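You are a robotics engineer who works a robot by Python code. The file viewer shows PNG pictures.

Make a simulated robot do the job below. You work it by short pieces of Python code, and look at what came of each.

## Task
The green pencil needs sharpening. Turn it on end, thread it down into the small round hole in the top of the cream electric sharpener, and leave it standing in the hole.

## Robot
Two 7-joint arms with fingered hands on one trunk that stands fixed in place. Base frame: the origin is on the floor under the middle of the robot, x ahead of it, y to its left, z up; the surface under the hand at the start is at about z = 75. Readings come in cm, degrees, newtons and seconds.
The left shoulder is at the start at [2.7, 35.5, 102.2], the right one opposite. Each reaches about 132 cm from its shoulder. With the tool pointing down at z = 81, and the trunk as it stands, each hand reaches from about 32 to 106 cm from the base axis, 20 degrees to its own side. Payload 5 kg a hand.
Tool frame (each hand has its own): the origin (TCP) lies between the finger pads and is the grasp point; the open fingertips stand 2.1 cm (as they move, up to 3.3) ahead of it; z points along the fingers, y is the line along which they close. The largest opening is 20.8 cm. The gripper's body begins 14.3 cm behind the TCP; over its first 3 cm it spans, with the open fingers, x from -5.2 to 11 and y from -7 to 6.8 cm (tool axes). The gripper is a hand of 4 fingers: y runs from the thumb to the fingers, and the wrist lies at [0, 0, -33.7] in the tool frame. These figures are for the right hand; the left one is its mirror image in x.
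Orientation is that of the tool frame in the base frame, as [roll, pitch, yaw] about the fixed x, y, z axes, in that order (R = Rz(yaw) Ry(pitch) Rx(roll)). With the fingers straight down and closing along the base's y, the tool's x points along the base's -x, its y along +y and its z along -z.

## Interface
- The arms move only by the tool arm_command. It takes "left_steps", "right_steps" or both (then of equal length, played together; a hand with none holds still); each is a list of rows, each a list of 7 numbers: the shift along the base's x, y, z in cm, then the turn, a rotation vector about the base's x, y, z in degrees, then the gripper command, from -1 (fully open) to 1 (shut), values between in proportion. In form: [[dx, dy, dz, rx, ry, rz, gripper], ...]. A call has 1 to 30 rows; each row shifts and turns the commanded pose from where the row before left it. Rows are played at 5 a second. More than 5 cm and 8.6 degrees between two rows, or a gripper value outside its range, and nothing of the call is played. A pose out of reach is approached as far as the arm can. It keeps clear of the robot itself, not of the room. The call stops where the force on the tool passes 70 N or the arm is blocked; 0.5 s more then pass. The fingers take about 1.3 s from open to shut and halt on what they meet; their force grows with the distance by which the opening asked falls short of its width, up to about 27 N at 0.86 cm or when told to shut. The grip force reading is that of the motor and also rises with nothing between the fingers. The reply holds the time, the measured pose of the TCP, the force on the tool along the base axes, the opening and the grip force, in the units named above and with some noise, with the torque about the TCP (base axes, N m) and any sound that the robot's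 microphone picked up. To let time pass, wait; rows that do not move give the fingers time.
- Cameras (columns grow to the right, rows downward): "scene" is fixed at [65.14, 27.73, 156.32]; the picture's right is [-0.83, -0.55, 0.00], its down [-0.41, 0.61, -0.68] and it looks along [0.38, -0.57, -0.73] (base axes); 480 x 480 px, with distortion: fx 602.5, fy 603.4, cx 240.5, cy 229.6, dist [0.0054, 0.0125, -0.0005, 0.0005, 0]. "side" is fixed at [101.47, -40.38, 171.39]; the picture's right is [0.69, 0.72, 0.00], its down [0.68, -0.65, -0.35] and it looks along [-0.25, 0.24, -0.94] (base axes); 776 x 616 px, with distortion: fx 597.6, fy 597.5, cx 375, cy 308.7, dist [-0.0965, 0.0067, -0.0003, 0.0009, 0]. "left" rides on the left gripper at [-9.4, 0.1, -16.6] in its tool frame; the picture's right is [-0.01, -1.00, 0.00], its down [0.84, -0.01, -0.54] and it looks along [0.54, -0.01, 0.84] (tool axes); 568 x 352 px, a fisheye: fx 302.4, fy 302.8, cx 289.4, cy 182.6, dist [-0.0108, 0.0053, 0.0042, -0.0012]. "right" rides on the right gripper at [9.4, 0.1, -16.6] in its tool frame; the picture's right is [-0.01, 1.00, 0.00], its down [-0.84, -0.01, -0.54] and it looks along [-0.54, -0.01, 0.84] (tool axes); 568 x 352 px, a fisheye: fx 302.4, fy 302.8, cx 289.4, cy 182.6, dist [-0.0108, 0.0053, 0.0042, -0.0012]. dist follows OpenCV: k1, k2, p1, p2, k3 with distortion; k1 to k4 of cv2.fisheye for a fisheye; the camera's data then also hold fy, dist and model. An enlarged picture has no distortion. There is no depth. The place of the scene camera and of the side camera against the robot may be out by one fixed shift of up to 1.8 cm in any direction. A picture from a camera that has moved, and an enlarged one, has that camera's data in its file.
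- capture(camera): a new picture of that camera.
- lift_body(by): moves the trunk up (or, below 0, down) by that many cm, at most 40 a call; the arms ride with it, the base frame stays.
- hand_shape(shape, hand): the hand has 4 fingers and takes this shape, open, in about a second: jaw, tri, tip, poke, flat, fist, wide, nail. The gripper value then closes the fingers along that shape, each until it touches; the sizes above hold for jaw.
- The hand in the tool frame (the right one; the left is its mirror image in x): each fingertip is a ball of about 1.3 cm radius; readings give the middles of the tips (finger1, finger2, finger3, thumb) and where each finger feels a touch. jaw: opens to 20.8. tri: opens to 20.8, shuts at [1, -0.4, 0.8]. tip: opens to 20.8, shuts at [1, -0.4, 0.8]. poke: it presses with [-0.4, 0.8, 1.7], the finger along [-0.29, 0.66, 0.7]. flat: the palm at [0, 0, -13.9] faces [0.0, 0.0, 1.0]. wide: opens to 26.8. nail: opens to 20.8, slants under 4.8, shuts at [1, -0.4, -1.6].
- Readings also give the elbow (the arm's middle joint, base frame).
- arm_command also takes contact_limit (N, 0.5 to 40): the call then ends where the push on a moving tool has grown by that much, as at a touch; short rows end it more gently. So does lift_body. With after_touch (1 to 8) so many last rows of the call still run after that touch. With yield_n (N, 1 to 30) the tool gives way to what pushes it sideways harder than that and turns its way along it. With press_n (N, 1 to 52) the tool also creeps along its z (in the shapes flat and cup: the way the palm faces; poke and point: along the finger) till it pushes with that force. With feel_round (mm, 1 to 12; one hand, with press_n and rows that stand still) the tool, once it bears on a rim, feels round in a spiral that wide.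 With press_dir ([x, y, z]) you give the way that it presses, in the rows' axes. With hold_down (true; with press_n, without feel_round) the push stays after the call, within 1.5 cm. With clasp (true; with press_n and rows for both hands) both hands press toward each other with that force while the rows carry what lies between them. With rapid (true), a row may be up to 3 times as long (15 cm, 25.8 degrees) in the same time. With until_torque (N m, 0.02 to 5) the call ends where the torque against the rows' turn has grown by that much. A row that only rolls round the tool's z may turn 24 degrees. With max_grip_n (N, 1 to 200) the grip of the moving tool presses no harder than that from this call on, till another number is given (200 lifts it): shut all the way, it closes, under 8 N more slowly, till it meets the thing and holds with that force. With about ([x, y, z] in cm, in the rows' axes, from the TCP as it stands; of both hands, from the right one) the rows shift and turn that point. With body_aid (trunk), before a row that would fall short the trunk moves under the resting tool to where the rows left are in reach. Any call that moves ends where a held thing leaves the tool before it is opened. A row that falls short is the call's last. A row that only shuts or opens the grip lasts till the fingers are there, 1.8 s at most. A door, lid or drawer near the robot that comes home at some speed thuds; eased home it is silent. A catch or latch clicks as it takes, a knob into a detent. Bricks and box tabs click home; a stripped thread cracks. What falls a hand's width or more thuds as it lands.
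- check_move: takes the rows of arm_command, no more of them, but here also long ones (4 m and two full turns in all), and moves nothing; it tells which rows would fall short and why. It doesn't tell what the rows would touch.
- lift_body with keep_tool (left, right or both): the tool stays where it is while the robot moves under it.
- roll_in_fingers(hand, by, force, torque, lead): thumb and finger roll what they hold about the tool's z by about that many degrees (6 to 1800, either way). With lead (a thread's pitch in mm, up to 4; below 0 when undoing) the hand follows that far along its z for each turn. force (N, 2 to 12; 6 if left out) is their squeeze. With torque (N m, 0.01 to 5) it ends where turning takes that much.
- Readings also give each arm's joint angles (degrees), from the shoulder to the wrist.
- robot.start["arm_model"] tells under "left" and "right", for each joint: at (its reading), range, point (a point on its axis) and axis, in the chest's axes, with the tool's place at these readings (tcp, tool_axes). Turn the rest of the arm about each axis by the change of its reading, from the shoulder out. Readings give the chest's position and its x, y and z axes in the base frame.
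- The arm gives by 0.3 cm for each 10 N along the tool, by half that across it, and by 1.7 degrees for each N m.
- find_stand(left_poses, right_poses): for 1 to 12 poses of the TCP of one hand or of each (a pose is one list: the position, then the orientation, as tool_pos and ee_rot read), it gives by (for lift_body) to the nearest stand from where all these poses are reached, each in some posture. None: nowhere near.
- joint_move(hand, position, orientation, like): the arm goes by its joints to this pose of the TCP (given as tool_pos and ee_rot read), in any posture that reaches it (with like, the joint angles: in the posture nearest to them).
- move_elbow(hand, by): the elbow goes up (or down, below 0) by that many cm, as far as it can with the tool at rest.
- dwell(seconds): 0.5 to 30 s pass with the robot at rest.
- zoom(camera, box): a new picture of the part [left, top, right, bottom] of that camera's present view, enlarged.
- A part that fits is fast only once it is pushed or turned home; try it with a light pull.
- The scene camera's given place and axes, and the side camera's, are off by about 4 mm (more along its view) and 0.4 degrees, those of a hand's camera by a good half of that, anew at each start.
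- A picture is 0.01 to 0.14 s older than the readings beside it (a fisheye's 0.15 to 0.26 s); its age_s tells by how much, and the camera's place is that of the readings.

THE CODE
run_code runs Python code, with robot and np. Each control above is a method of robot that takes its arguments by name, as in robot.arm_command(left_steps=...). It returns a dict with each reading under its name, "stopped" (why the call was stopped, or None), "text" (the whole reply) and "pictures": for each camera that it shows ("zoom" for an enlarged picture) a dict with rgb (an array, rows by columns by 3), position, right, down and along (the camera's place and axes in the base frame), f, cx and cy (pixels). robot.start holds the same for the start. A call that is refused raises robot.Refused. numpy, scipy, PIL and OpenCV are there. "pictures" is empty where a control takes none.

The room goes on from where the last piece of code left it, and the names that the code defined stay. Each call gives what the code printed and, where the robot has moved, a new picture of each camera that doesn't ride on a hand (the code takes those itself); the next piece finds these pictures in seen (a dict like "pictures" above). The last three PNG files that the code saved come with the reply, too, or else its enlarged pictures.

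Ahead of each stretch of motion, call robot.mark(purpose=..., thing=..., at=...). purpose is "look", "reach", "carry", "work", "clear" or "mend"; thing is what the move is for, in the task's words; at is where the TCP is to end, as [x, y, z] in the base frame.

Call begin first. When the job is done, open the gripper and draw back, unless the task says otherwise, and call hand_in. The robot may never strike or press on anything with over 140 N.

Request:
begin()

```text
The code runs in /workdir/runs/start0.
time: 0.0
left_tool_pos: [66.79, 9.45, 101.43]
left_ee_rot: [-180.0, 0.0, 169.1]
left_wrist_force: [-0.5, 0.0, 0.1]
left_moment: [0.0, -0.02, 0.0]
left_finger_gap: 20.79
left_finger_force: 0.0
left_shape: jaw
left_fingertips: [[-2.93, 11.7, 0.8], [2.96, 11.75, 0.81], [2.89, -11.65, 0.83], [-2.91, -11.67, 0.89]]
left_joint angles: [112.4, 20.7, -81.0, 86.1, -70.8, 107.0, -31.0]
left_elbow: [48.23, 49.97, 119.98]
right_tool_pos: [76.68, -47.04, 105.41]
right_ee_rot: [179.9, 0.0, 169.0]
right_wrist_force: [0.0, 0.3, -0.5]
right_moment: [-0.01, -0.04, -0.02]
right_finger_gap: 20.76
right_finger_force: 0.0
right_shape: jaw
right_fingertips: [[2.94, 11.45, 0.97], [-2.89, 11.55, 0.9], [-2.9, -11.57, 0.89], [2.98, -11.7, 0.76]]
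right_joint angles: [115.0, 42.4, -84.6, 72.3, -79.0, 115.2, 134.2]
right_elbow: [39.37, -67.13, 118.44]
trunk travel left (down, up): [-40.0, 22.1]
chest position: [0.79, -0.02, 102.21]
chest axes: [[0.9997, 0.0, -0.0261], [0.0, 1.0, 0.0], [0.0261, 0.0, 0.9997]]
at 0 s; pictures: scene, side
```

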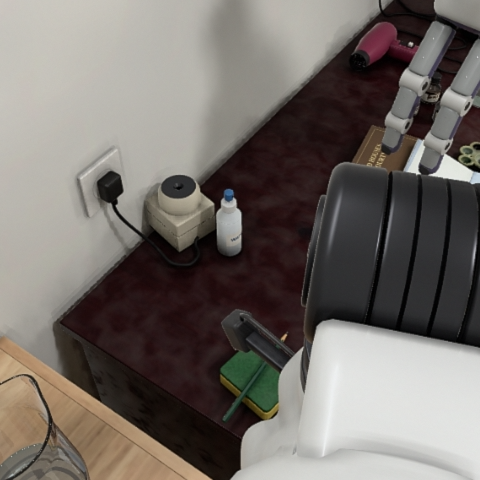

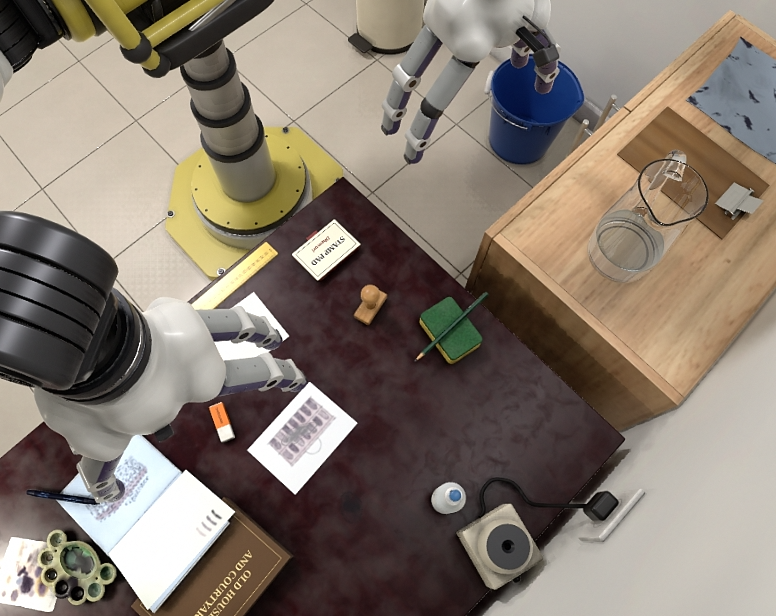

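```python
from PIL import Image
import cv2
print(robot.start.keys())
for k,v in robot.start['pictures'].items():
    print(k,{a:(b if a!='rgb' else b.shape) for a,b in v.items()})
print(robot.start['arm_model'])
def save(p,n): Image.fromarray(p['rgb']).save(n)
z1=robot.zoom(camera='side',box=[400,270,510,380])['pictures']['zoom']
z2=robot.zoom(camera='side',box=[425,470,555,600])['pictures']['zoom']
z3=robot.zoom(camera='scene',box=[195,315,315,435])['pictures']['zoom']
for z in (z1,z2,z3): print({a:(b if a!='rgb' else b.shape) for a,b in z.items()})
save(z1,'a.png');save(z2,'b.png');save(z3,'c.png')
```

```text
dict_keys(['stopped', 'text', 'time', 'left_tool_pos', 'left_ee_rot', 'left_wrist_force', 'left_moment', 'left_finger_gap', 'left_finger_force', 'left_shape', 'left_fingertips', 'left_joint angles', 'left_elbow', 'right_tool_pos', 'right_ee_rot', 'right_wrist_force', 'right_moment', 'right_finger_gap', 'right_finger_force', 'right_shape', 'right_fingertips', 'right_joint angles', 'right_elbow', 'trunk travel left (down, up)', 'chest position', 'chest axes', 'pictures', 'arm_model'])
scene {'position': array([ 65.14,  27.73, 156.32]), 'right': array([-0.8336, -0.5523,  0.    ]), 'down': array([-0.4055,  0.6121, -0.6789]), 'along': array([ 0.375 , -0.566 , -0.7342]), 'f': 602.5, 'cx': 240.5, 'cy': 229.6, 'fy': 603.4, 'dist': array([ 0.0054,  0.0125, -0.0005,  0.0005,  0.    ]), 'model': 'radial', 'age_s': 0.081, 'rgb': (480, 480, 3)}
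right {'position': array([ 67.5 , -45.13, 122.09]), 'right': array([0.2038, 0.979 , 0.0016]), 'down': array([ 0.8241, -0.1723,  0.5397]), 'along': array([ 0.5286, -0.1087, -0.8419]), 'f': 302.4, 'cx': 289.4, 'cy': 182.6, 'fy': 302.8, 'dist': array([-0.0108,  0.0053,  0.0042, -0.0012]), 'model': 'fisheye', 'age_s': 0.185, 'rgb': (352, 568, 3)}
left {'position': array([ 76.1 ,   7.96, 117.93]), 'right': array([-0.175 , -0.9845,  0.0018]), 'down': array([-0.8283,  0.1483,  0.5403]), 'along': array([-0.5322,  0.093 , -0.8414]), 'f': 302.4, 'cx': 289.4, 'cy': 182.6, 'fy': 302.8, 'dist': array([-0.0108,  0.0053,  0.0042, -0.0012]), 'model': 'fisheye', 'age_s': 0.173, 'rgb': (352, 568, 3)}
side {'position': array([101.47, -40.38, 171.39]), 'right': array([0.689 , 0.7248, 0.    ]), 'down': array([ 0.6788, -0.6453, -0.3504]), 'along': array([-0.254 ,  0.2414, -0.9366]), 'f': 597.6, 'cx': 375.0, 'cy': 308.7, 'fy': 597.5, 'dist': array([-0.0965,  0.0067, -0.0003,  0.0009,  0.    ]), 'model': 'radial', 'age_s': 0.077, 'rgb': (616, 776, 3)}
{'left': {'at': [112.42, 20.74, -81.03, 86.14, -70.77, 106.99, -31.03], 'range': [[-66.0, 170.0], [-23.0, 147.0], [-147.0, 147.0], [2.0, 144.0], [-164.0, 164.0], [-115.0, 115.0], [-172.0, 172.0]], 'point': [[2.0, 26.86, 0.0], [2.0, 35.53, 0.0], [15.22, 40.94, 5.45], [47.04, 50.14, 19.21], [55.02, 38.17, 24.99], [65.3, 9.45, 34.61], [65.45, 9.45, 29.11]], 'axis': [[0.0, -1.0, 0.0], [-0.3813, 0.0, 0.9244], [-0.8646, -0.3541, -0.3566], [0.4277, -0.1458, -0.8921], [-0.3215, 0.8979, -0.3008], [0.9386, 0.3443, 0.0246], [-0.0262, 0.0001, 0.9997]], 'slides': [False, False, False, False, False, False, False], 'tcp': [66.19, 9.44, 0.91], 'tool_axes': [[-0.9816, 0.189, -0.0257], [0.1889, 0.982, 0.0048], [0.0262, -0.0001, -0.9997]]}, 'right': {'at': [114.98,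 42.4, -84.65, 72.34, -78.97, 115.16, 134.22], 'range': [[-66.0, 170.0], [-23.0, 147.0], [-147.0, 147.0], [2.0, 144.0], [-164.0, 164.0], [-115.0, 115.0], [-172.0, 172.0]], 'point': [[2.0, -26.86, 0.0], [2.0, -35.53, 0.0], [12.24, -45.84, 4.77], [38.23, -67.17, 17.26], [51.18, -62.92, 24.65], [75.03, -47.05, 38.89], [75.17, -47.05, 33.39]], 'axis': [[0.0, -1.0, 0.0], [0.4223, 0.0, -0.9065], [0.6694, -0.6743, 0.3118], [-0.4774, -0.0689, 0.876], [0.7454, 0.496, 0.4453], [-0.5479, 0.8364, -0.0144], [0.0266, 0.0002, -0.9996]], 'slides': [False, False, False, False, False, False, False], 'tcp': [75.92, -47.04, 5.19], 'tool_axes': [[-0.9813, 0.1905, -0.0261], [0.1904, 0.9817, 0.0053], [0.0266, 0.0002, -0.9996]]}}
{'position': array([101.47, -40.38, 171.39]), 'right': array([0.689 , 0.7248, 0.    ]), 'down': array([ 0.6788, -0.6453, -0.3504]), 'along': array([-0.254 ,  0.2414, -0.9366]), 'f': 3325.7, 'cx': -59.5, 'cy': 216.3, 'age_s': 0.077, 'rgb': (616, 776, 3)}
{'position': array([101.47, -40.38, 171.39]), 'right': array([0.689 , 0.7248, 0.    ]), 'down': array([ 0.6788, -0.6453, -0.3504]), 'along': array([-0.254 ,  0.2414, -0.9366]), 'f': 2653.2, 'cx': -136.5, 'cy': -722.0, 'age_s': 0.077, 'rgb': (616, 776, 3)}
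{'position': array([ 65.14,  27.73, 156.32]), 'right': array([-0.8336, -0.5523,  0.    ]), 'down': array([-0.4055,  0.6121, -0.6789]), 'along': array([ 0.375 , -0.566 , -0.7342]), 'f': 2410.0, 'cx': 182.1, 'cy': -340.8, 'age_s': 0.081, 'rgb': (480, 480, 3)}
at 0 s; pictures: a.png, b.png, c.png
```

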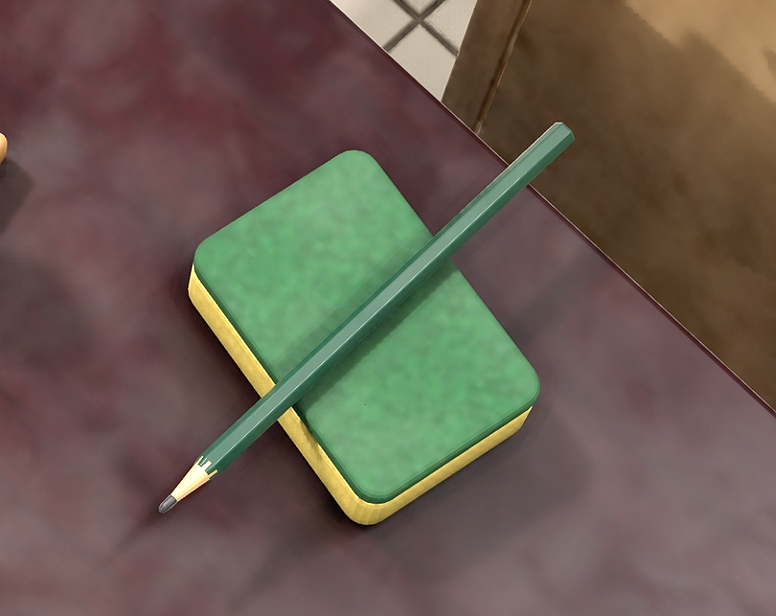

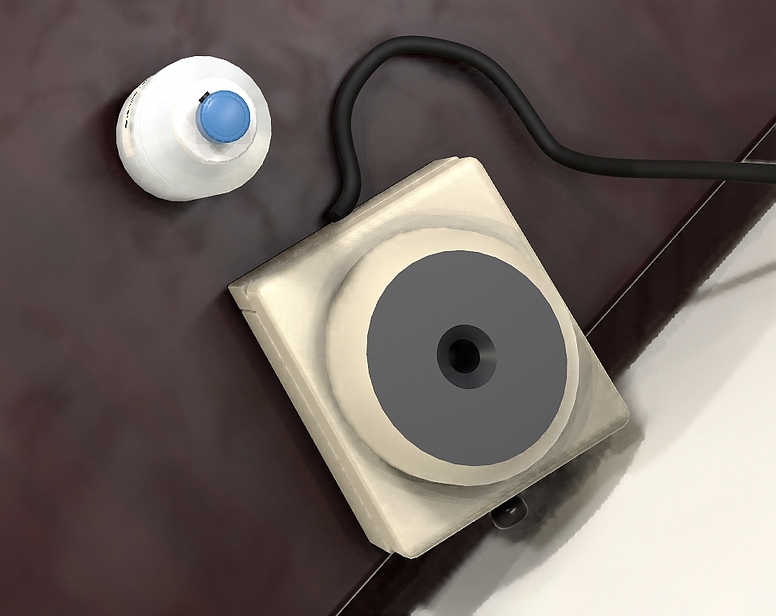

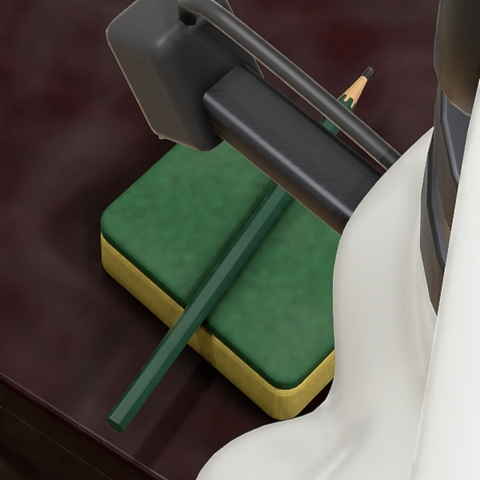

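```python
z4=robot.zoom(camera='scene',box=[135,160,255,280])['pictures']['zoom']
L0=robot.capture(camera='left')['pictures']['left']
R0=robot.capture(camera='right')['pictures']['right']
save(z4,'a.png');save(L0,'b.png');save(R0,'c.png')
```

```text
at 0 s; pictures: a.png, b.png, c.png
```

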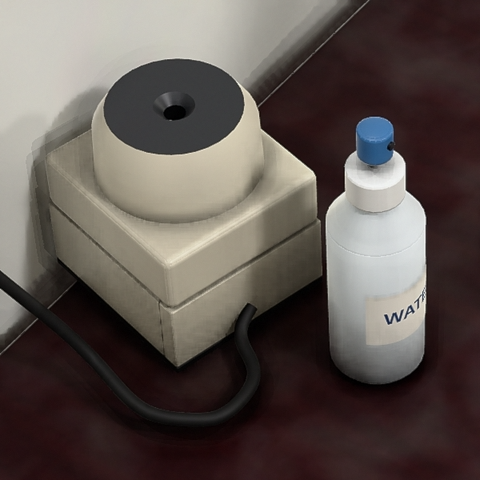

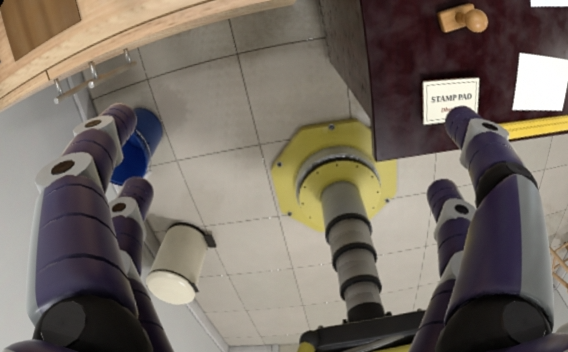

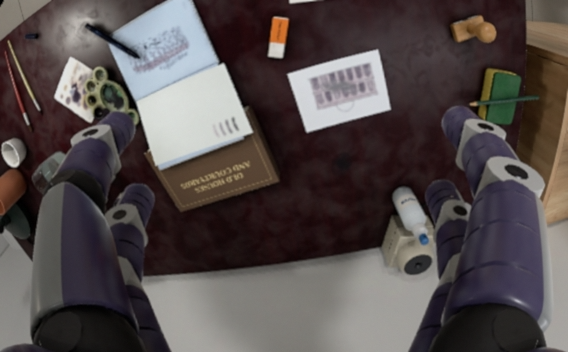

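```python
z5=robot.zoom(camera='right',box=[455,55,555,145])['pictures']['zoom']
z6=robot.zoom(camera='right',box=[365,180,475,290])['pictures']['zoom']
z7=robot.zoom(camera='left',box=[400,0,510,140])['pictures']['zoom']
for z in (z5,z6,z7): print({a:(b if a!='rgb' else b.shape) for a,b in z.items()})
save(z5,'a.png');save(z6,'b.png');save(z7,'c.png')
def ray(p,u,v):
    m=p.get('model')
    if m is None:
        x=(u-p['cx'])/p['f'];y=(v-p['cy'])/p.get('fy',p['f'])
    else:
        K=np.array([[p['f'],0,p['cx']],[0,p['fy'],p['cy']],[0,0,1.]])
        pt=np.array([[[u,v]]],float)
        if m=='fisheye': x,y=cv2.fisheye.undistortPoints(pt,K,np.array(p['dist'],float))[0,0]
        else: x,y=cv2.undistortPoints(pt,K,np.array(p['dist'],float))[0,0]
    d=x*np.array(p['right'])+y*np.array(p['down'])+np.array(p['along'])
    return np.array(p['position'],float),d/np.linalg.norm(d)
def tri(*rs):
    A=np.zeros((3,3));b=np.zeros(3)
    for o,d in rs:
        M=np.eye(3)-np.outer(d,d);A+=M;b+=M@o
    X=np.linalg.solve(A,b)
    return X,[round(float(np.linalg.norm(np.cross(X-o,d))),2) for o,d in rs]
def atz(r,z):
    o,d=r;return o+d*(z-o[2])/d[2]
def proj(p,X):
    X=np.array(X,float)-p['position']
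    c=np.array([X@p['right'],X@p['down'],X@p['along']])
    m=p.get('model')
    if m is None: return np.array([p['cx']+p['f']*c[0]/c[2],p['cy']+p.get('fy',p['f'])*c[1]/c[2]])
    K=np.array([[p['f'],0,p['cx']],[0,p['fy'],p['cy']],[0,0,1.]])
    if m=='fisheye': return cv2.fisheye.projectPoints(c.reshape(1,1,3),np.zeros(3),np.zeros(3),K,np.array(p['dist'],float))[0].ravel()
    return cv2.projectPoints(c.reshape(1,1,3),np.zeros(3),np.zeros(3),K,np.array(p['dist'],float))[0].ravel()
np.set_printoptions(precision=2,suppress=True)
print('tip',tri(ray(z1,161,511),ray(z3,371,69)))
print('end',tri(ray(z1,566,130),ray(z3,116,424)))
print('hole',tri(ray(z2,467,357),ray(z4,174,106)))
print('cap',tri(ray(z2,225,117),ray(z4,375,128)))
S=robot.start['pictures']
print('table corner',tri(ray(S['side'],624,439),ray(S['scene'],57,321)))
```

```text
{'position': array([ 67.5 , -45.13, 122.09]), 'right': array([0.2038, 0.979 , 0.0016]), 'down': array([ 0.8241, -0.1723,  0.5397]), 'along': array([ 0.5286, -0.1087, -0.8419]), 'f': 789.2, 'cx': -486.1, 'cy': 591.6, 'age_s': 0.185, 'rgb': (568, 568, 3)}
{'position': array([ 67.5 , -45.13, 122.09]), 'right': array([0.2038, 0.979 , 0.0016]), 'down': array([ 0.8241, -0.1723,  0.5397]), 'along': array([ 0.5286, -0.1087, -0.8419]), 'f': 1157.9, 'cx': -296.1, 'cy': 39.9, 'age_s': 0.185, 'rgb': (568, 568, 3)}
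{'position': array([ 76.1 ,   7.96, 117.93]), 'right': array([-0.175 , -0.9845,  0.0018]), 'down': array([-0.8283,  0.1483,  0.5403]), 'along': array([-0.5322,  0.093 , -0.8414]), 'f': 766.3, 'cx': -276.7, 'cy': 681.8, 'age_s': 0.173, 'rgb': (568, 568, 3)}
tip (array([ 87.19, -18.24,  78.9 ]), [0.13, 0.13])
end (array([87.19, -1.2 , 79.07]), [0.17, 0.17])
hole (array([115.55, -29.03,  85.88]), [0.1, 0.1])
cap (array([105.64, -29.76,  89.22]), [0.12, 0.12])
table corner (array([119.69,  -1.84,  75.46]), [0.25, 0.25])
at 0 s; pictures: a.png, b.png, c.png
```

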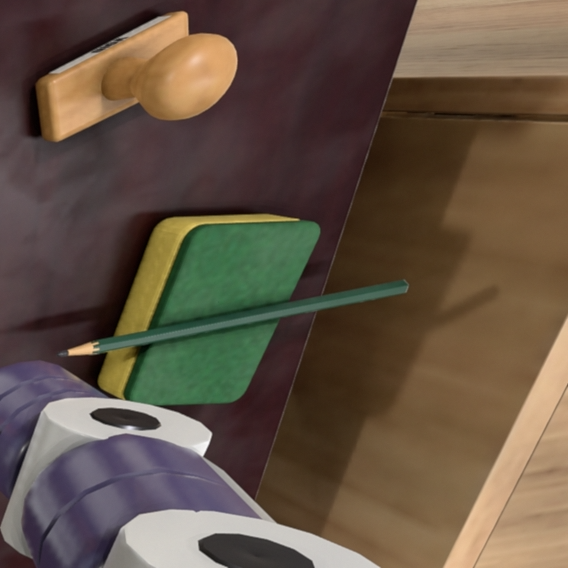

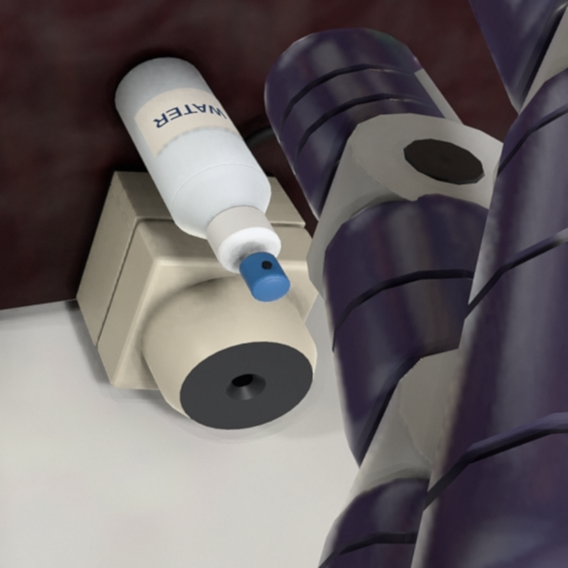

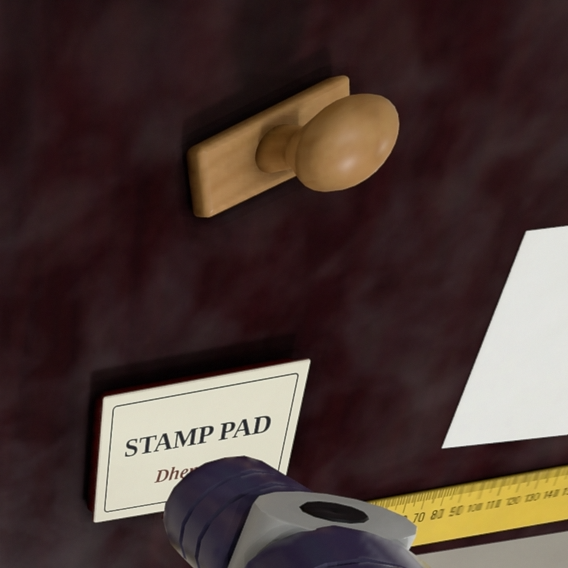

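```python
z8=robot.zoom(camera='side',box=[280,205,400,335])['pictures']['zoom']
z9=robot.zoom(camera='side',box=[235,370,370,505])['pictures']['zoom']
z10=robot.zoom(camera='right',box=[275,35,400,145])['pictures']['zoom']
save(z8,'a.png');save(z9,'b.png');save(z10,'c.png')
def off(X,r):
    o,d=r; v=X-o; return (o+d*(v@d))-X
tip,_=tri(ray(z1,161,511),ray(z3,371,69)); end,_=tri(ray(z1,566,130),ray(z3,116,424)); hole,_=tri(ray(z2,467,357),ray(z4,174,106)); cap,_=tri(ray(z2,225,117),ray(z4,375,128))
print(off(tip,ray(z5,59,354)),off(end,ray(z5,407,286)),off(hole,ray(z6,246,386)),off(cap,ray(z6,270,288)))
```

```text
[-1.34  0.09 -0.51] [-1.47  0.2  -0.41] [-0.67  0.13 -0.8 ] [-0.77  0.1  -0.82]
at 0 s; pictures: a.png, b.png, c.png
```

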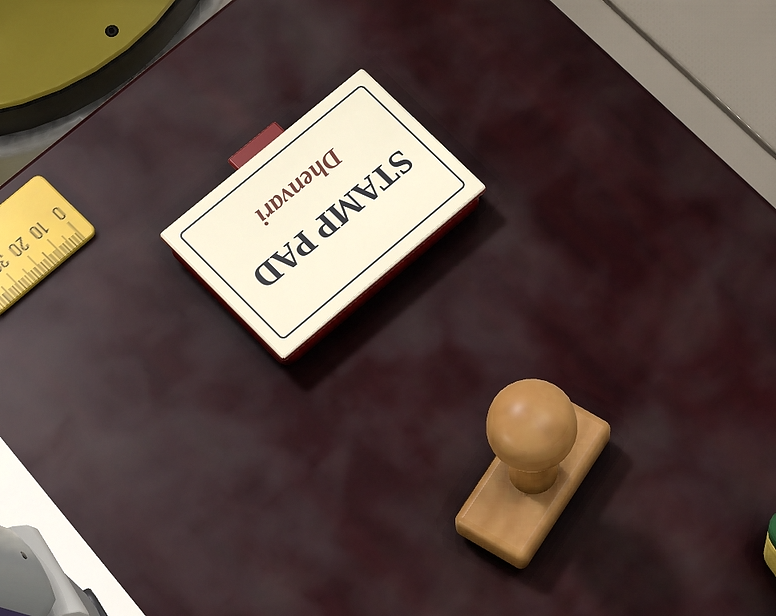

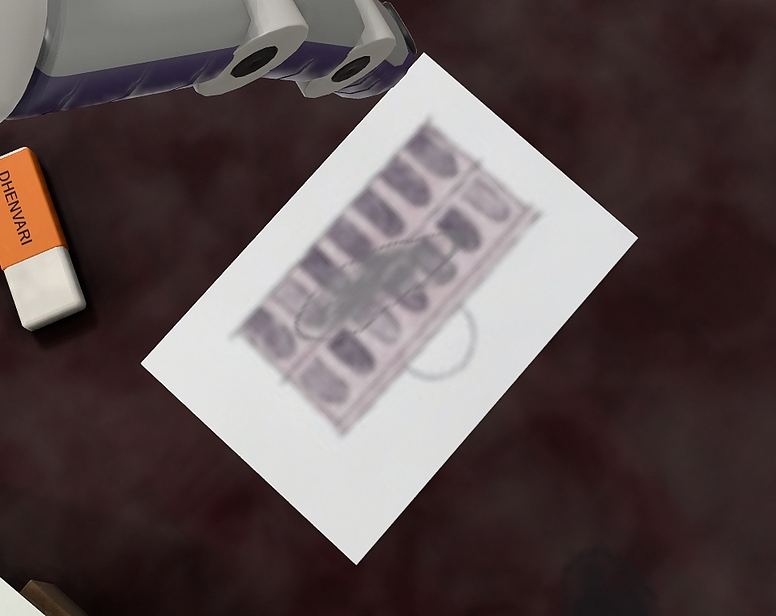

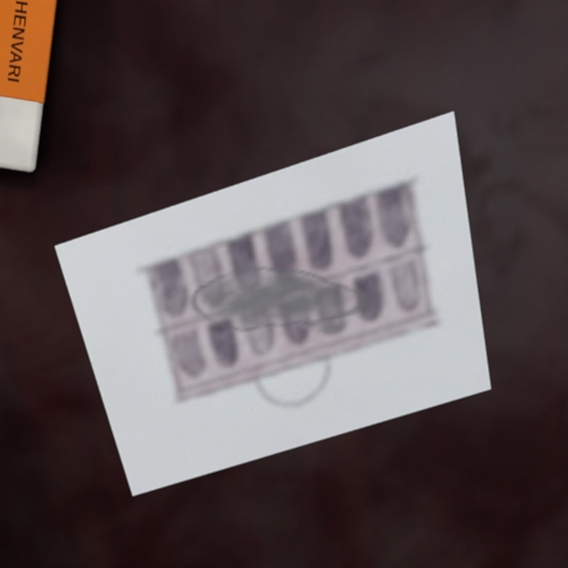

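```python
from scipy.optimize import least_squares
from scipy.spatial.transform import Rotation as Rot
obs={
'tip':[('side',z1,161,511),('scene',z3,371,69),('right',z5,59,354)],
'end':[('side',z1,566,130),('scene',z3,116,424),('right',z5,407,286)],
'hole':[('side',z2,467,357),('scene',z4,174,106),('right',z6,246,386)],
'cap':[('side',z2,225,117),('scene',z4,375,128),('right',z6,270,288)],
'p1':[('side',z9,423,53),('right',z10,454,111)],
'p2':[('side',z9,638,238),('right',z10,491,389)],
'p3':[('side',z9,357,565),('right',z10,132,496)],
'p4':[('side',z9,141,363),('right',z10,54,246)],
's1':[('side',z8,362,69),('left',z7,94,522)],
's2':[('side',z8,486,187),('left',z7,103,397)],
's3':[('side',z8,284,359),('left',z7,310,359)],
'knob':[('side',z8,531,424),('left',z7,347,142),('right',z5,186,76)],
'tc':[('side',S['side'],624,439),('scene',S['scene'],57,321)],
}
def camcorr(name,p,x):
    # returns corrected picture dict
    q=dict(p)
    i={'side':0,'scene':1,'right':2,'left':3}[name]
    t=x[3+6*i:6+6*i];r=x[6+6*i:9+6*i]
    C=np.array([p['right'],p['down'],p['along']]).T
    C2=C@Rot.from_rotvec(np.radians(r)).as_matrix()
    q['position']=np.array(p['position'])+C@t+(x[:3] if i<2 else 0)
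    q['right'],q['down'],q['along']=C2.T
    return q
def bundle(obs,flat=('p1','p2','p3','p4')):
    names=list(obs)
    X0=np.array([tri(*[ray(p,u,v) for c,p,u,v in obs[n]])[0] for n in names])
    def f(x):
        r=list(x[:3]/1.0)
        for i in range(4):
            s=0.25 if i<2 else 0.14
            r+=list(x[3+6*i:6+6*i]/np.array([s,s,s*1.6]))+list(x[6+6*i:9+6*i]/s)
        X=x[27:].reshape(-1,3)
        for n,P in zip(names,X):
            for c,p,u,v in obs[n]:
                o,d=ray(camcorr(c,p,x),u,v)
                w=P-o
                r+=list(np.cross(w/np.linalg.norm(w),d)/(0.0008 if c in('side','scene') else 0.0015))
        zs=[X[names.index(n)][2] for n in flat]
        r+=[(z-np.mean(zs))/0.04 for z in zs]
        r.append((X[names.index('tip')][2]-X[names.index('end')][2])/0.1)
        return np.array(r)
    s=least_squares(f,np.r_[np.zeros(27),X0.ravel()])
    cov=np.linalg.inv(s.jac.T@s.jac);sd=np.sqrt(np.diag(cov))
    print('cost',s.cost,'shift',s.x[:3],sd[:3]);print(s.x[3:27].reshape(4,6))
    P={n:s.x[27+3*i:30+3*i] for i,n in enumerate(names)}
    for i,n in enumerate(names): print(n,P[n],sd[27+3*i:30+3*i])
    return s.x[:27],P
XC,P=bundle(obs)
# wall: back edge of the desk and wall plate
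sd_=camcorr('side',S['side'],XC); sc_=camcorr('scene',S['scene'],XC); z2c=camcorr('side',z2,XC)
zt=P['p1'][2]
for uv in [(745,160),(590,330),(385,560)]: print('desk back',atz(ray(z2c,*uv),zt))
for uv in [(57,321),(200,185),(330,62)]: print('desk back sc',atz(ray(sc_,*uv),zt))
for uv in [(345,179),(470,292),(624,439)]: print('desk left',atz(ray(sd_,*uv),zt))
print('side table',tri(ray(sd_,681,403),ray(sc_,3,336)))
for uv in [(485,233),(681,403),(730,12)]: print(atz(ray(sd_,*uv),90),atz(ray(sd_,*uv),80))
print('jug',tri(ray(sd_,672,195),ray(sc_,5,425)))
```

```text
cost 13.34981104974718 shift [-1.25 -0.29 -0.1 ] [0.34 0.34 0.42]
[[-0.23 -0.15 -0.36 -0.01  0.01 -0.22]
 [-0.17  0.12  0.38 -0.02  0.04 -0.33]
 [ 0.02  0.06  0.1  -0.01 -0.03  0.08]
 [ 0.    0.04  0.07 -0.03 -0.01  0.02]]
tip [ 85.82 -18.5   78.91] [0.16 0.18 0.28]
end [85.76 -1.47 79.01] [0.17 0.23 0.28]
hole [114.34 -29.22  85.54] [0.26 0.18 0.29]
cap [104.4  -29.98  88.91] [0.22 0.17 0.26]
p1 [ 75.86 -32.69  75.23] [0.15 0.17 0.32]
p2 [ 86.32 -31.56  75.23] [0.17 0.17 0.32]
p3 [ 87.9  -46.31  75.23] [0.18 0.18 0.32]
p4 [ 77.44 -47.41  75.23] [0.16 0.18 0.32]
s1 [56.82 -9.9  76.76] [0.2  0.17 0.36]
s2 [63.68 -9.84 76.67] [0.17 0.17 0.35]
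s3 [ 63.73 -19.99  76.62] [0.17 0.17 0.31]
knob [ 73.24 -16.44  81.24] [0.14 0.16 0.24]
tc [118.29  -1.96  75.27] [0.29 0.26 0.36]
desk back [118.45 -16.15  75.23]
desk back [118.38 -24.17  75.23]
desk back [118.4  -34.39  75.23]
desk back sc [118.49  -1.92  75.23]
desk back sc [118.37 -40.2   75.23]
desk back sc [118.05 -93.45  75.23]
desk left [51.05 -2.18 75.23]
desk left [83.03 -1.78 75.23]
desk left [118.14  -2.06  75.23]
side table (array([119.71,   6.48,  80.83]), [0.36, 0.36])
[80.48  1.08 90.  ] [78.09  6.21 80.  ]
[118.     1.94  90.  ] [120.2    7.17  80.  ]
[80.43 72.41 90.  ] [78.03 86.27 80.  ]
jug (array([ 96.82,  18.83, 101.26]), [0.34, 0.34])
at 0 s; pictures: none, as the robot has not moved
```

```python
def Rof(r,h): return Rot.from_euler('xyz',r[h+'_ee_rot'],degrees=True)
def mkR(x,z):
    x=np.array(x,float);z=np.array(z,float);z/=np.linalg.norm(z);x-=z*(x@z);x/=np.linalg.norm(x)
    return Rot.from_matrix(np.array([x,np.cross(z,x),z]).T)
def longrows(p0,R0,wps):
    rows=[]
    for p,R,g in wps:
        p=np.array(p,float)
        rows.append([*map(float,p-p0),*map(float,np.degrees((R*R0.inv()).as_rotvec())),g]);p0,R0=p,R
    return rows
st=robot.start
Rp=mkR([0,-1,0],[0,0,-1])
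def Rf(az,dn=0):
    a=np.radians(az);d=np.radians(dn)
    return mkR([0,0,-1],[np.cos(a)*np.cos(d),np.sin(a)*np.cos(d),-np.sin(d)])
for h,az in (('left',-30),('left',-22),('right',0),('right',15)):
    wps=[([85.8,-0.6,90],Rp,0.6),([85.8,-0.6,79],Rp,0.6),([85.8,-0.6,90],Rp,1),([114.3,-29.2,106],Rf(az),1),([114.3,-29.2,97],Rf(az),1)]
    rows=longrows(np.array(st[h+'_tool_pos']),Rof(st,h),wps)
    r=robot.check_move(**{h+'_steps':rows});print(h,az,r['text'])
print(robot.find_stand(left_poses=[[85.8,-0.6,79,*Rp.as_euler('xyz',degrees=True)],[114.3,-29.2,106,*Rf(-30,0.01).as_euler('xyz',degrees=True)]])['text'])
print('jug etc')
for uv in [(640,195),(707,195),(672,160),(672,230),(680,152)]: print(atz(ray(sd_,*uv),101.3))
z1c=camcorr('side',z1,XC)
for uv in [(352,150),(197,255),(370,500),(540,390),(445,248),(292,398)]: print('sponge',atz(ray(z1c,*uv),78.6))
print('hole dia',np.linalg.norm(atz(ray(z2c,437,357),85.5)-atz(ray(z2c,497,357),85.5)),np.linalg.norm(atz(ray(z2c,446,357),85.0)-atz(ray(z2c,480,357),85.0)))
print('pencil dia',np.linalg.norm(atz(ray(z1c,558,121),79)-atz(ray(z1c,575,138),79)))
```

```text
left -30 left hand would fall short: row 4, 5 (row 4: joint 5 at its end (1 is at the shoulder); short by 1.5 cm and 5.0 degrees; another posture of the arm reaches the last pose; with body_aid the robot looks for a place from which the rows are in reach)
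left fingertips at the last pose, as now bent (base frame): [[120.9, -19.5, 99.9], [120.9, -19.5, 94.1], [109.2, -39.7, 94.1], [109.2, -39.7, 99.9]]
left -22 left hand would fall short: row 4, 5 (row 4: the arm would meet the robot's body; short by 2.5 cm and 8.0 degrees; the last pose is in reach with the trunk moved by -15.0 cm; with body_aid the robot looks for a place from which the rows are in reach)
left fingertips at the last pose, as now bent (base frame): [[119.5, -18.7, 99.9], [119.5, -18.7, 94.1], [110.7, -40.4, 94.1], [110.7, -40.4, 99.9]]
right 0 right hand would fall short: row 4, 5 (row 4: joint 5, 7 at its end (1 is at the shoulder); short by 3.2 cm and 9.0 degrees; another posture of the arm reaches the last pose; with body_aid the robot looks for a place from which the rows are in reach)
right fingertips at the last pose, as now bent (base frame): [[115.2, -17.6, 94.1], [115.2, -17.6, 99.9], [115.2, -40.8, 99.9], [115.1, -40.9, 94.1]]
right 15 every row is in reach
right fingertips at the last pose, as now bent (base frame): [[112.2, -17.8, 94.1], [112.2, -17.8, 99.9], [118.2, -40.2, 99.9], [118.1, -40.3, 94.1]]
by: None
jug etc
[ 93.95  15.61 101.3 ]
[100.57  22.95 101.3 ]
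[ 93.63  23.92 101.3 ]
[100.36  14.51 101.3 ]
[ 93.63  25.99 101.3 ]
sponge [81.78 -6.37 78.6 ]
sponge [ 80.96 -12.14  78.6 ]
sponge [ 89.74 -13.82  78.6 ]
sponge [90.84 -7.79 78.6 ]
sponge [85.87 -6.6  78.6 ]
sponge [ 86.02 -13.25  78.6 ]
hole dia 1.807256503342678 1.0300493687143377
pencil dia 0.7270036078894171
at 0 s; pictures: scene, side
```

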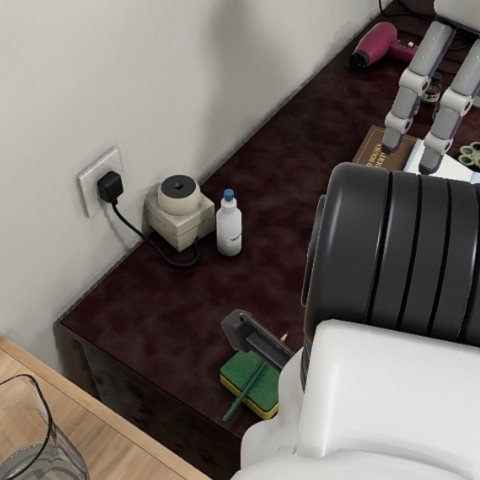

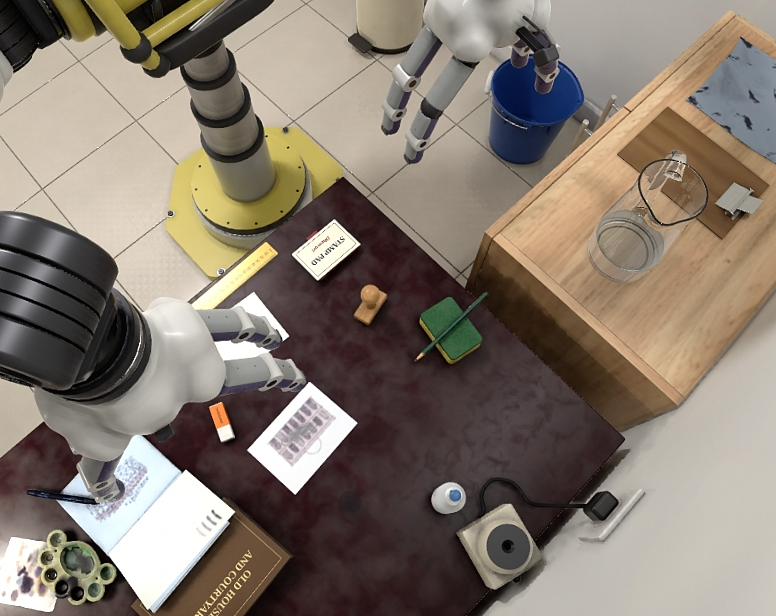

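```python
def Rad(az,dn):
    a=np.radians(az);d=np.radians(dn)
    return mkR([-np.cos(a)*np.sin(d),-np.sin(a)*np.sin(d),-np.cos(d)],[np.cos(a)*np.cos(d),np.sin(a)*np.cos(d),-np.sin(d)])
def ease(t,k=1.0): return (1-k)*t+k*(0.5-0.5*np.cos(np.pi*t))
def gcmd(gap): return float(1-2*gap/20.8)
def maxstep(rows):
    a=np.array(rows);return np.linalg.norm(a[:,:3],axis=1).max().round(2),np.linalg.norm(a[:,3:6],axis=1).max().round(2)
p0=np.array(st['right_tool_pos']);R0_=Rof(st,'right')
pre=np.array([85.8,-0.6,86.0])
def approach(n):
    w=[];rv=(Rp*R0_.inv()).as_rotvec()
    for i in range(1,n+1):
        s=ease(i/n,0.8)
        c=np.array([87.0,-8,100])
        p=(1-s)**2*p0+2*s*(1-s)*c+s*s*pre
        w.append((p,Rot.from_rotvec(rv*s)*R0_,-1+(gcmd(4.0)+1)*min(1,i/n*1.5)))
    return w
print(maxstep(longrows(p0,R0_,approach(20))))
for az in (10,15,20,25,30,40):
    w=approach(6)+[([85.8,-0.6,78.8],Rp,0.6),([85.8,-0.6,86],Rp,1)]
    for s in np.linspace(0,1,7)[1:]:
        R=Rad(90+(az-90)*s,90*(1-s))
        t=np.array([85.8,-18.5,86])*(1-s)**2+2*s*(1-s)*np.array([100,-20,96])+s*s*np.array([114.3,-29.2,88.5])
        w.append((t-R.apply([17.9,0,0]),R,1))
    w.append(([114.3,-29.2,96],Rad(az,0),1))
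    w.append((np.array([114.3,-29.2,99])-Rad(az,0).apply([0,0,12]),Rad(az,0),0.6))
    print(az,robot.check_move(right_steps=longrows(p0,R0_,w))['text'].split('\n')[0])
```

```text
(np.float64(4.17), np.float64(7.33))
10 every row is in reach
15 every row is in reach
20 every row is in reach
25 every row is in reach
30 every row is in reach
40 every row is in reach
at 0 s; pictures: scene, side
```

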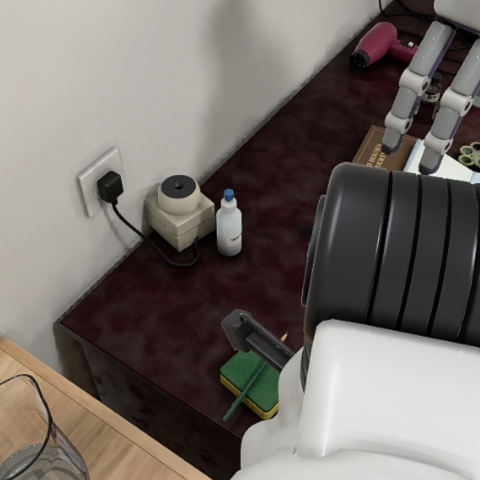

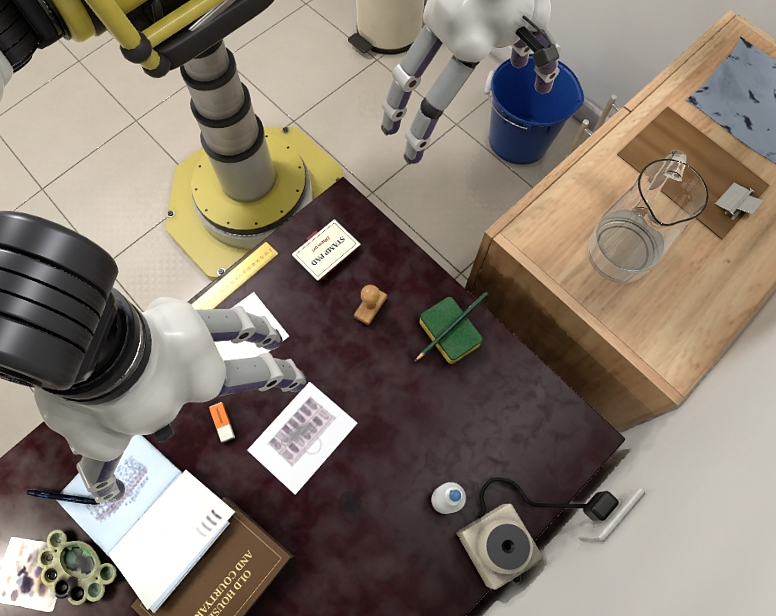

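```python
rows=longrows(p0,R0_,approach(20))
c=robot.check_move(right_steps=rows);print(c['text'])
if c['text'].startswith('every row'):
    robot.mark(purpose='reach',thing='green pencil',at=[85.8,-0.6,78.8])
    r=robot.arm_command(right_steps=rows);print(r['text'])
    cur_p,cur_R=pre.copy(),Rp
    R1=robot.capture(camera='right')['pictures']['right'];save(R1,'a.png')
    za=robot.zoom(camera='right',box=[205,10,375,220])['pictures']['zoom'];save(za,'b.png')
    zb=robot.zoom(camera='side',box=[390,240,540,390])['pictures']['zoom'];save(zb,'c.png')
```

```text
every row is in reach
right fingertips at the last pose, as now bent (base frame): [[74.2, -3.5, 85.1], [74.2, 2.3, 85.1], [97.4, 2.3, 85.1], [97.5, -3.5, 85.2]]
time: 4.5
left_tool_pos: [66.77, 9.43, 101.44]
left_ee_rot: [-180.0, 0.0, 169.1]
left_wrist_force: [-1.0, 0.0, -0.3]
left_moment: [0.02, -0.04, -0.01]
left_finger_gap: 20.79
left_finger_force: 0.1
left_shape: jaw
left_fingertips: [[-2.93, 11.7, 0.8], [2.96, 11.75, 0.81], [2.89, -11.65, 0.83], [-2.91, -11.67, 0.89]]
left_joint angles: [112.4, 20.8, -81.0, 86.2, -70.8, 106.9, -31.0]
left_elbow: [47.96, 50.23, 120.35]
right_tool_pos: [85.92, -0.65, 85.95]
right_ee_rot: [180.0, -0.1, -89.7]
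right_wrist_force: [0.2, -0.2, 0.1]
right_moment: [0.03, -0.01, -0.03]
right_finger_gap: 3.99
right_finger_force: 0.0
right_shape: jaw
right_fingertips: [[2.95, 3.34, 0.84], [-2.94, 3.3, 0.72], [-2.9, -3.33, 0.86], [2.9, -3.17, 0.86]]
right_joint angles: [105.3, 1.6, -94.5, 50.2, -76.8, 95.8, 48.4]
right_elbow: [52.37, -33.34, 114.05]
right joints allow a turn about the tool's z of: [120.0, -220.0]
trunk travel left (down, up): [-40.0, 22.1]
chest position: [0.61, -0.02, 102.21]
chest axes: [[0.9997, -0.0001, -0.0257], [0.0001, 1.0, 0.0001], [0.0257, -0.0001, 0.9997]]
at 4 s; pictures: scene, side, a.png, b.png, c.png
```

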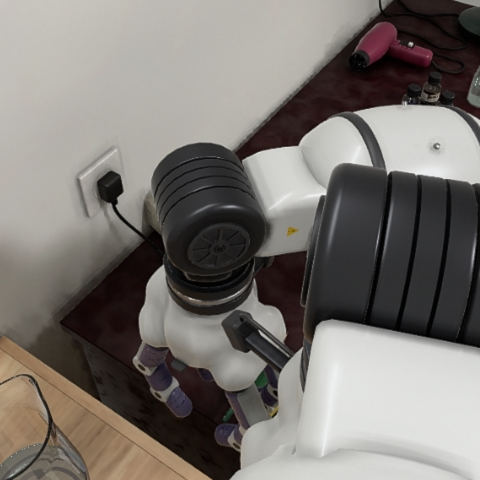

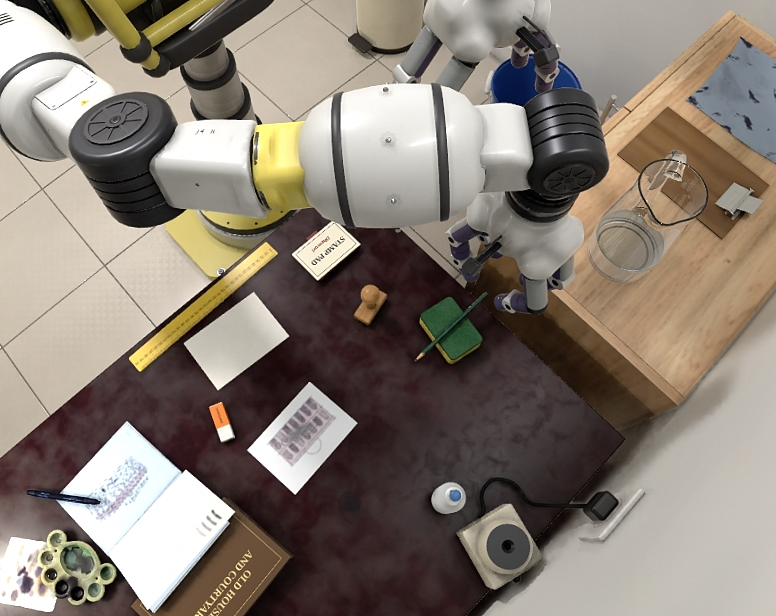

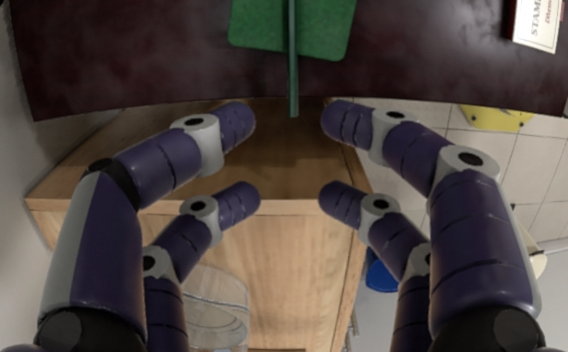

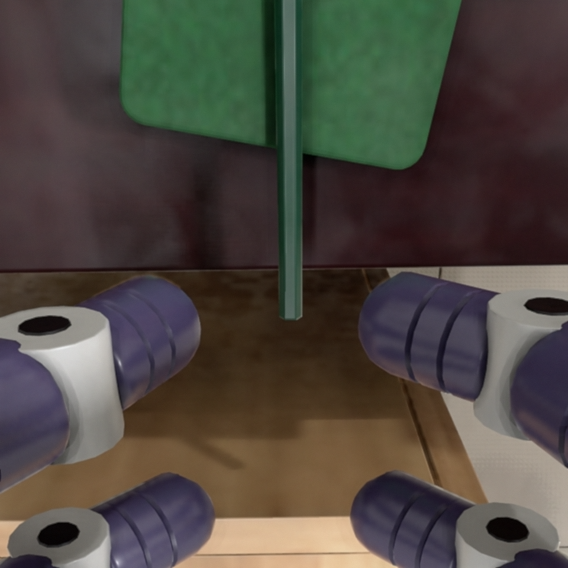

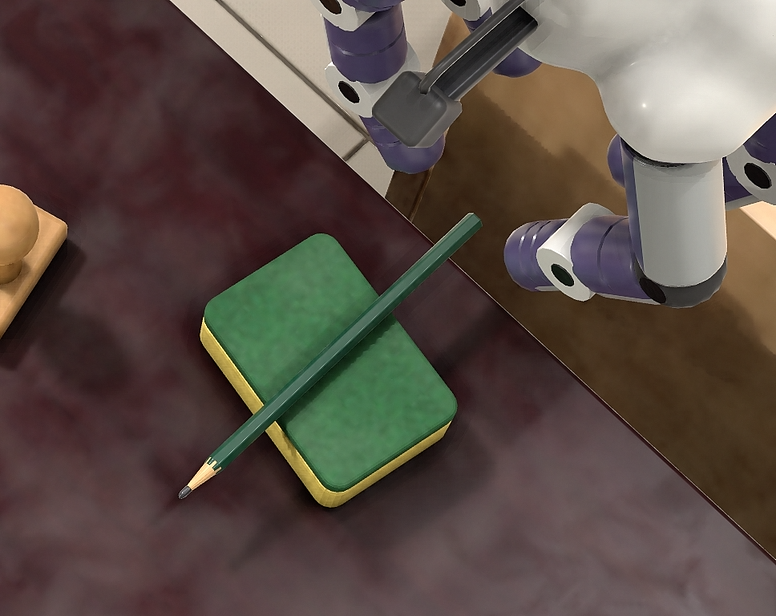

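```python
obs['end'].append(('right',za,290.5,317))
# sponge edge crossing points on top of the pencil are not fixed points, so only the end and the fingertip balls are used
def tool2base(r,q,h='right'): return np.array(r[h+'_tool_pos'])+Rof(r,h).apply(q)
XC,P=bundle(obs)
zac=camcorr('right',za,XC);zbc=camcorr('side',zb,XC)
im=za['rgb'].copy();im2=zb['rgb'].copy()
for q in r['right_fingertips']:
    X=tool2base(r,q)
    for I,cam in ((im,zac),(im2,zbc)):
        uv=proj(cam,X);w=X-cam['position'];rad=1.3*cam['f']/(w@cam['along'])
        cv2.circle(I,tuple(int(round(a)) for a in uv),int(rad),(255,255,0),1)
for I,cam in ((im,zac),(im2,zbc)):
    for t in np.linspace(0,1,12):
        uv=proj(cam,P['tip']*(1-t)+P['end']*t);cv2.circle(I,tuple(int(round(a)) for a in uv),2,(255,0,0),-1)
Image.fromarray(im).save('a.png');Image.fromarray(im2).save('b.png')
```

```text
cost 13.870778318261667 shift [-1.38 -0.25 -0.04] [0.31 0.31 0.41]
[[-0.24 -0.15 -0.38 -0.02  0.01 -0.23]
 [-0.18  0.13  0.35 -0.03  0.03 -0.33]
 [-0.01 -0.    0.03  0.02 -0.02  0.07]
 [ 0.01  0.1   0.13 -0.08 -0.02  0.04]]
tip [ 85.7  -18.46  78.89] [0.11 0.09 0.28]
end [85.62 -1.4  78.99] [0.1  0.12 0.28]
hole [114.25 -29.18  85.51] [0.24 0.12 0.29]
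cap [104.3  -29.95  88.89] [0.19 0.1  0.26]
p1 [ 75.73 -32.67  75.2 ] [0.09 0.1  0.32]
p2 [ 86.21 -31.53  75.2 ] [0.12 0.1  0.32]
p3 [ 87.79 -46.29  75.19] [0.14 0.14 0.32]
p4 [ 77.32 -47.41  75.2 ] [0.11 0.14 0.32]
s1 [56.7  -9.88 76.77] [0.15 0.11 0.33]
s2 [63.57 -9.81 76.69] [0.12 0.11 0.32]
s3 [ 63.61 -19.96  76.62] [0.12 0.1  0.3 ]
knob [ 73.12 -16.41  81.24] [0.08 0.1  0.24]
tc [118.2   -1.89  75.24] [0.27 0.18 0.36]
at 4 s; pictures: a.png, b.png
```

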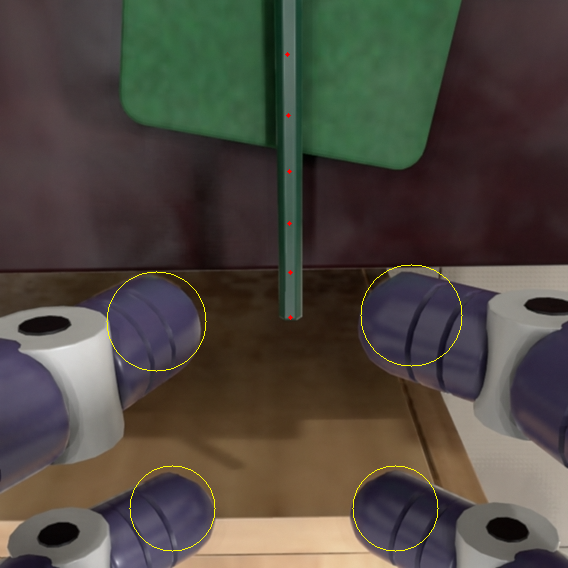

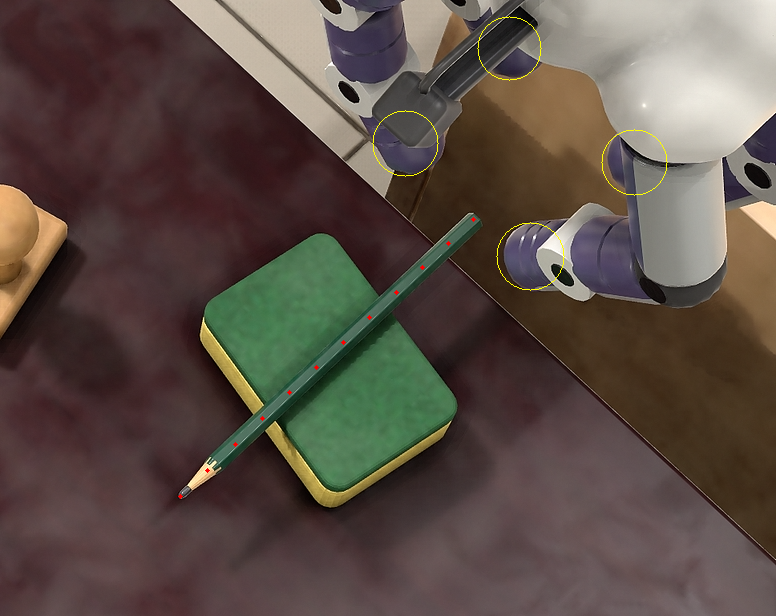

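```python
def line(d,n,g0,g1=None,rv=(0,0,0),k=0.8):
    g1=g0 if g1 is None else g1
    s=np.diff(ease(np.arange(n+1)/n,k))
    return [[*map(float,np.array(d)*a),*map(float,np.array(rv)*a),float(g0+(g1-g0)*(i+1)/n)] for i,a in enumerate(s)]
tgt=np.array([85.64,-0.65,79.75])
r=robot.arm_command(right_steps=line(tgt-np.array(r['right_tool_pos']),6,gcmd(4.0),gcmd(2.4)))
def show(r): print('\n'.join(l for l in r['text'].split('\n') if not l.startswith(('left','chest','trunk'))), '\nstopped:',r['stopped'])
show(r)
zc=robot.zoom(camera='right',box=[205,10,375,220])['pictures']['zoom']
zd=robot.zoom(camera='side',box=[400,255,530,375])['pictures']['zoom']
def overlay(pic,name,fn,balls=True,pts=()):
    cam=camcorr(name,pic,XC);I=pic['rgb'].copy()
    if balls:
        for q in r['right_fingertips']:
            X=tool2base(r,q);uv=proj(cam,X);w=X-cam['position'];rad=1.3*cam['f']/(w@cam['along'])
            cv2.circle(I,tuple(int(round(a)) for a in uv),int(rad),(255,255,0),1)
    for X in pts:
        uv=proj(cam,X);cv2.circle(I,tuple(int(round(a)) for a in uv),2,(255,0,0),-1)
    Image.fromarray(I).save(fn)
pts=[P['tip']*(1-t)+P['end']*t for t in np.linspace(0,1,12)]
overlay(zc,'right','a.png',pts=pts);overlay(zd,'side','b.png',pts=pts)
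print(proj(camcorr('right',zc,XC),P['end']))
```

```text
time: 6.2
right_tool_pos: [85.45, -0.81, 79.78]
right_ee_rot: [180.0, 0.0, -89.8]
right_wrist_force: [0.6, 0.3, 0.2]
right_moment: [0.0, 0.02, 0.04]
right_finger_gap: 2.51
right_finger_force: 0.1
right_shape: jaw
right_fingertips: [[2.88, 2.32, 0.65], [-2.95, 2.3, 0.75], [-2.86, -2.13, 0.69], [2.86, -2.42, 0.85]]
right_joint angles: [102.0, 3.4, -95.8, 54.6, -78.6, 91.9, 50.8]
right_elbow: [53.15, -34.68, 111.33]
right joints allow a turn about the tool's z of: [120.0, -220.0] 
stopped: None
[278.88 395.  ]
at 6 s; pictures: scene, side, a.png, b.png
```

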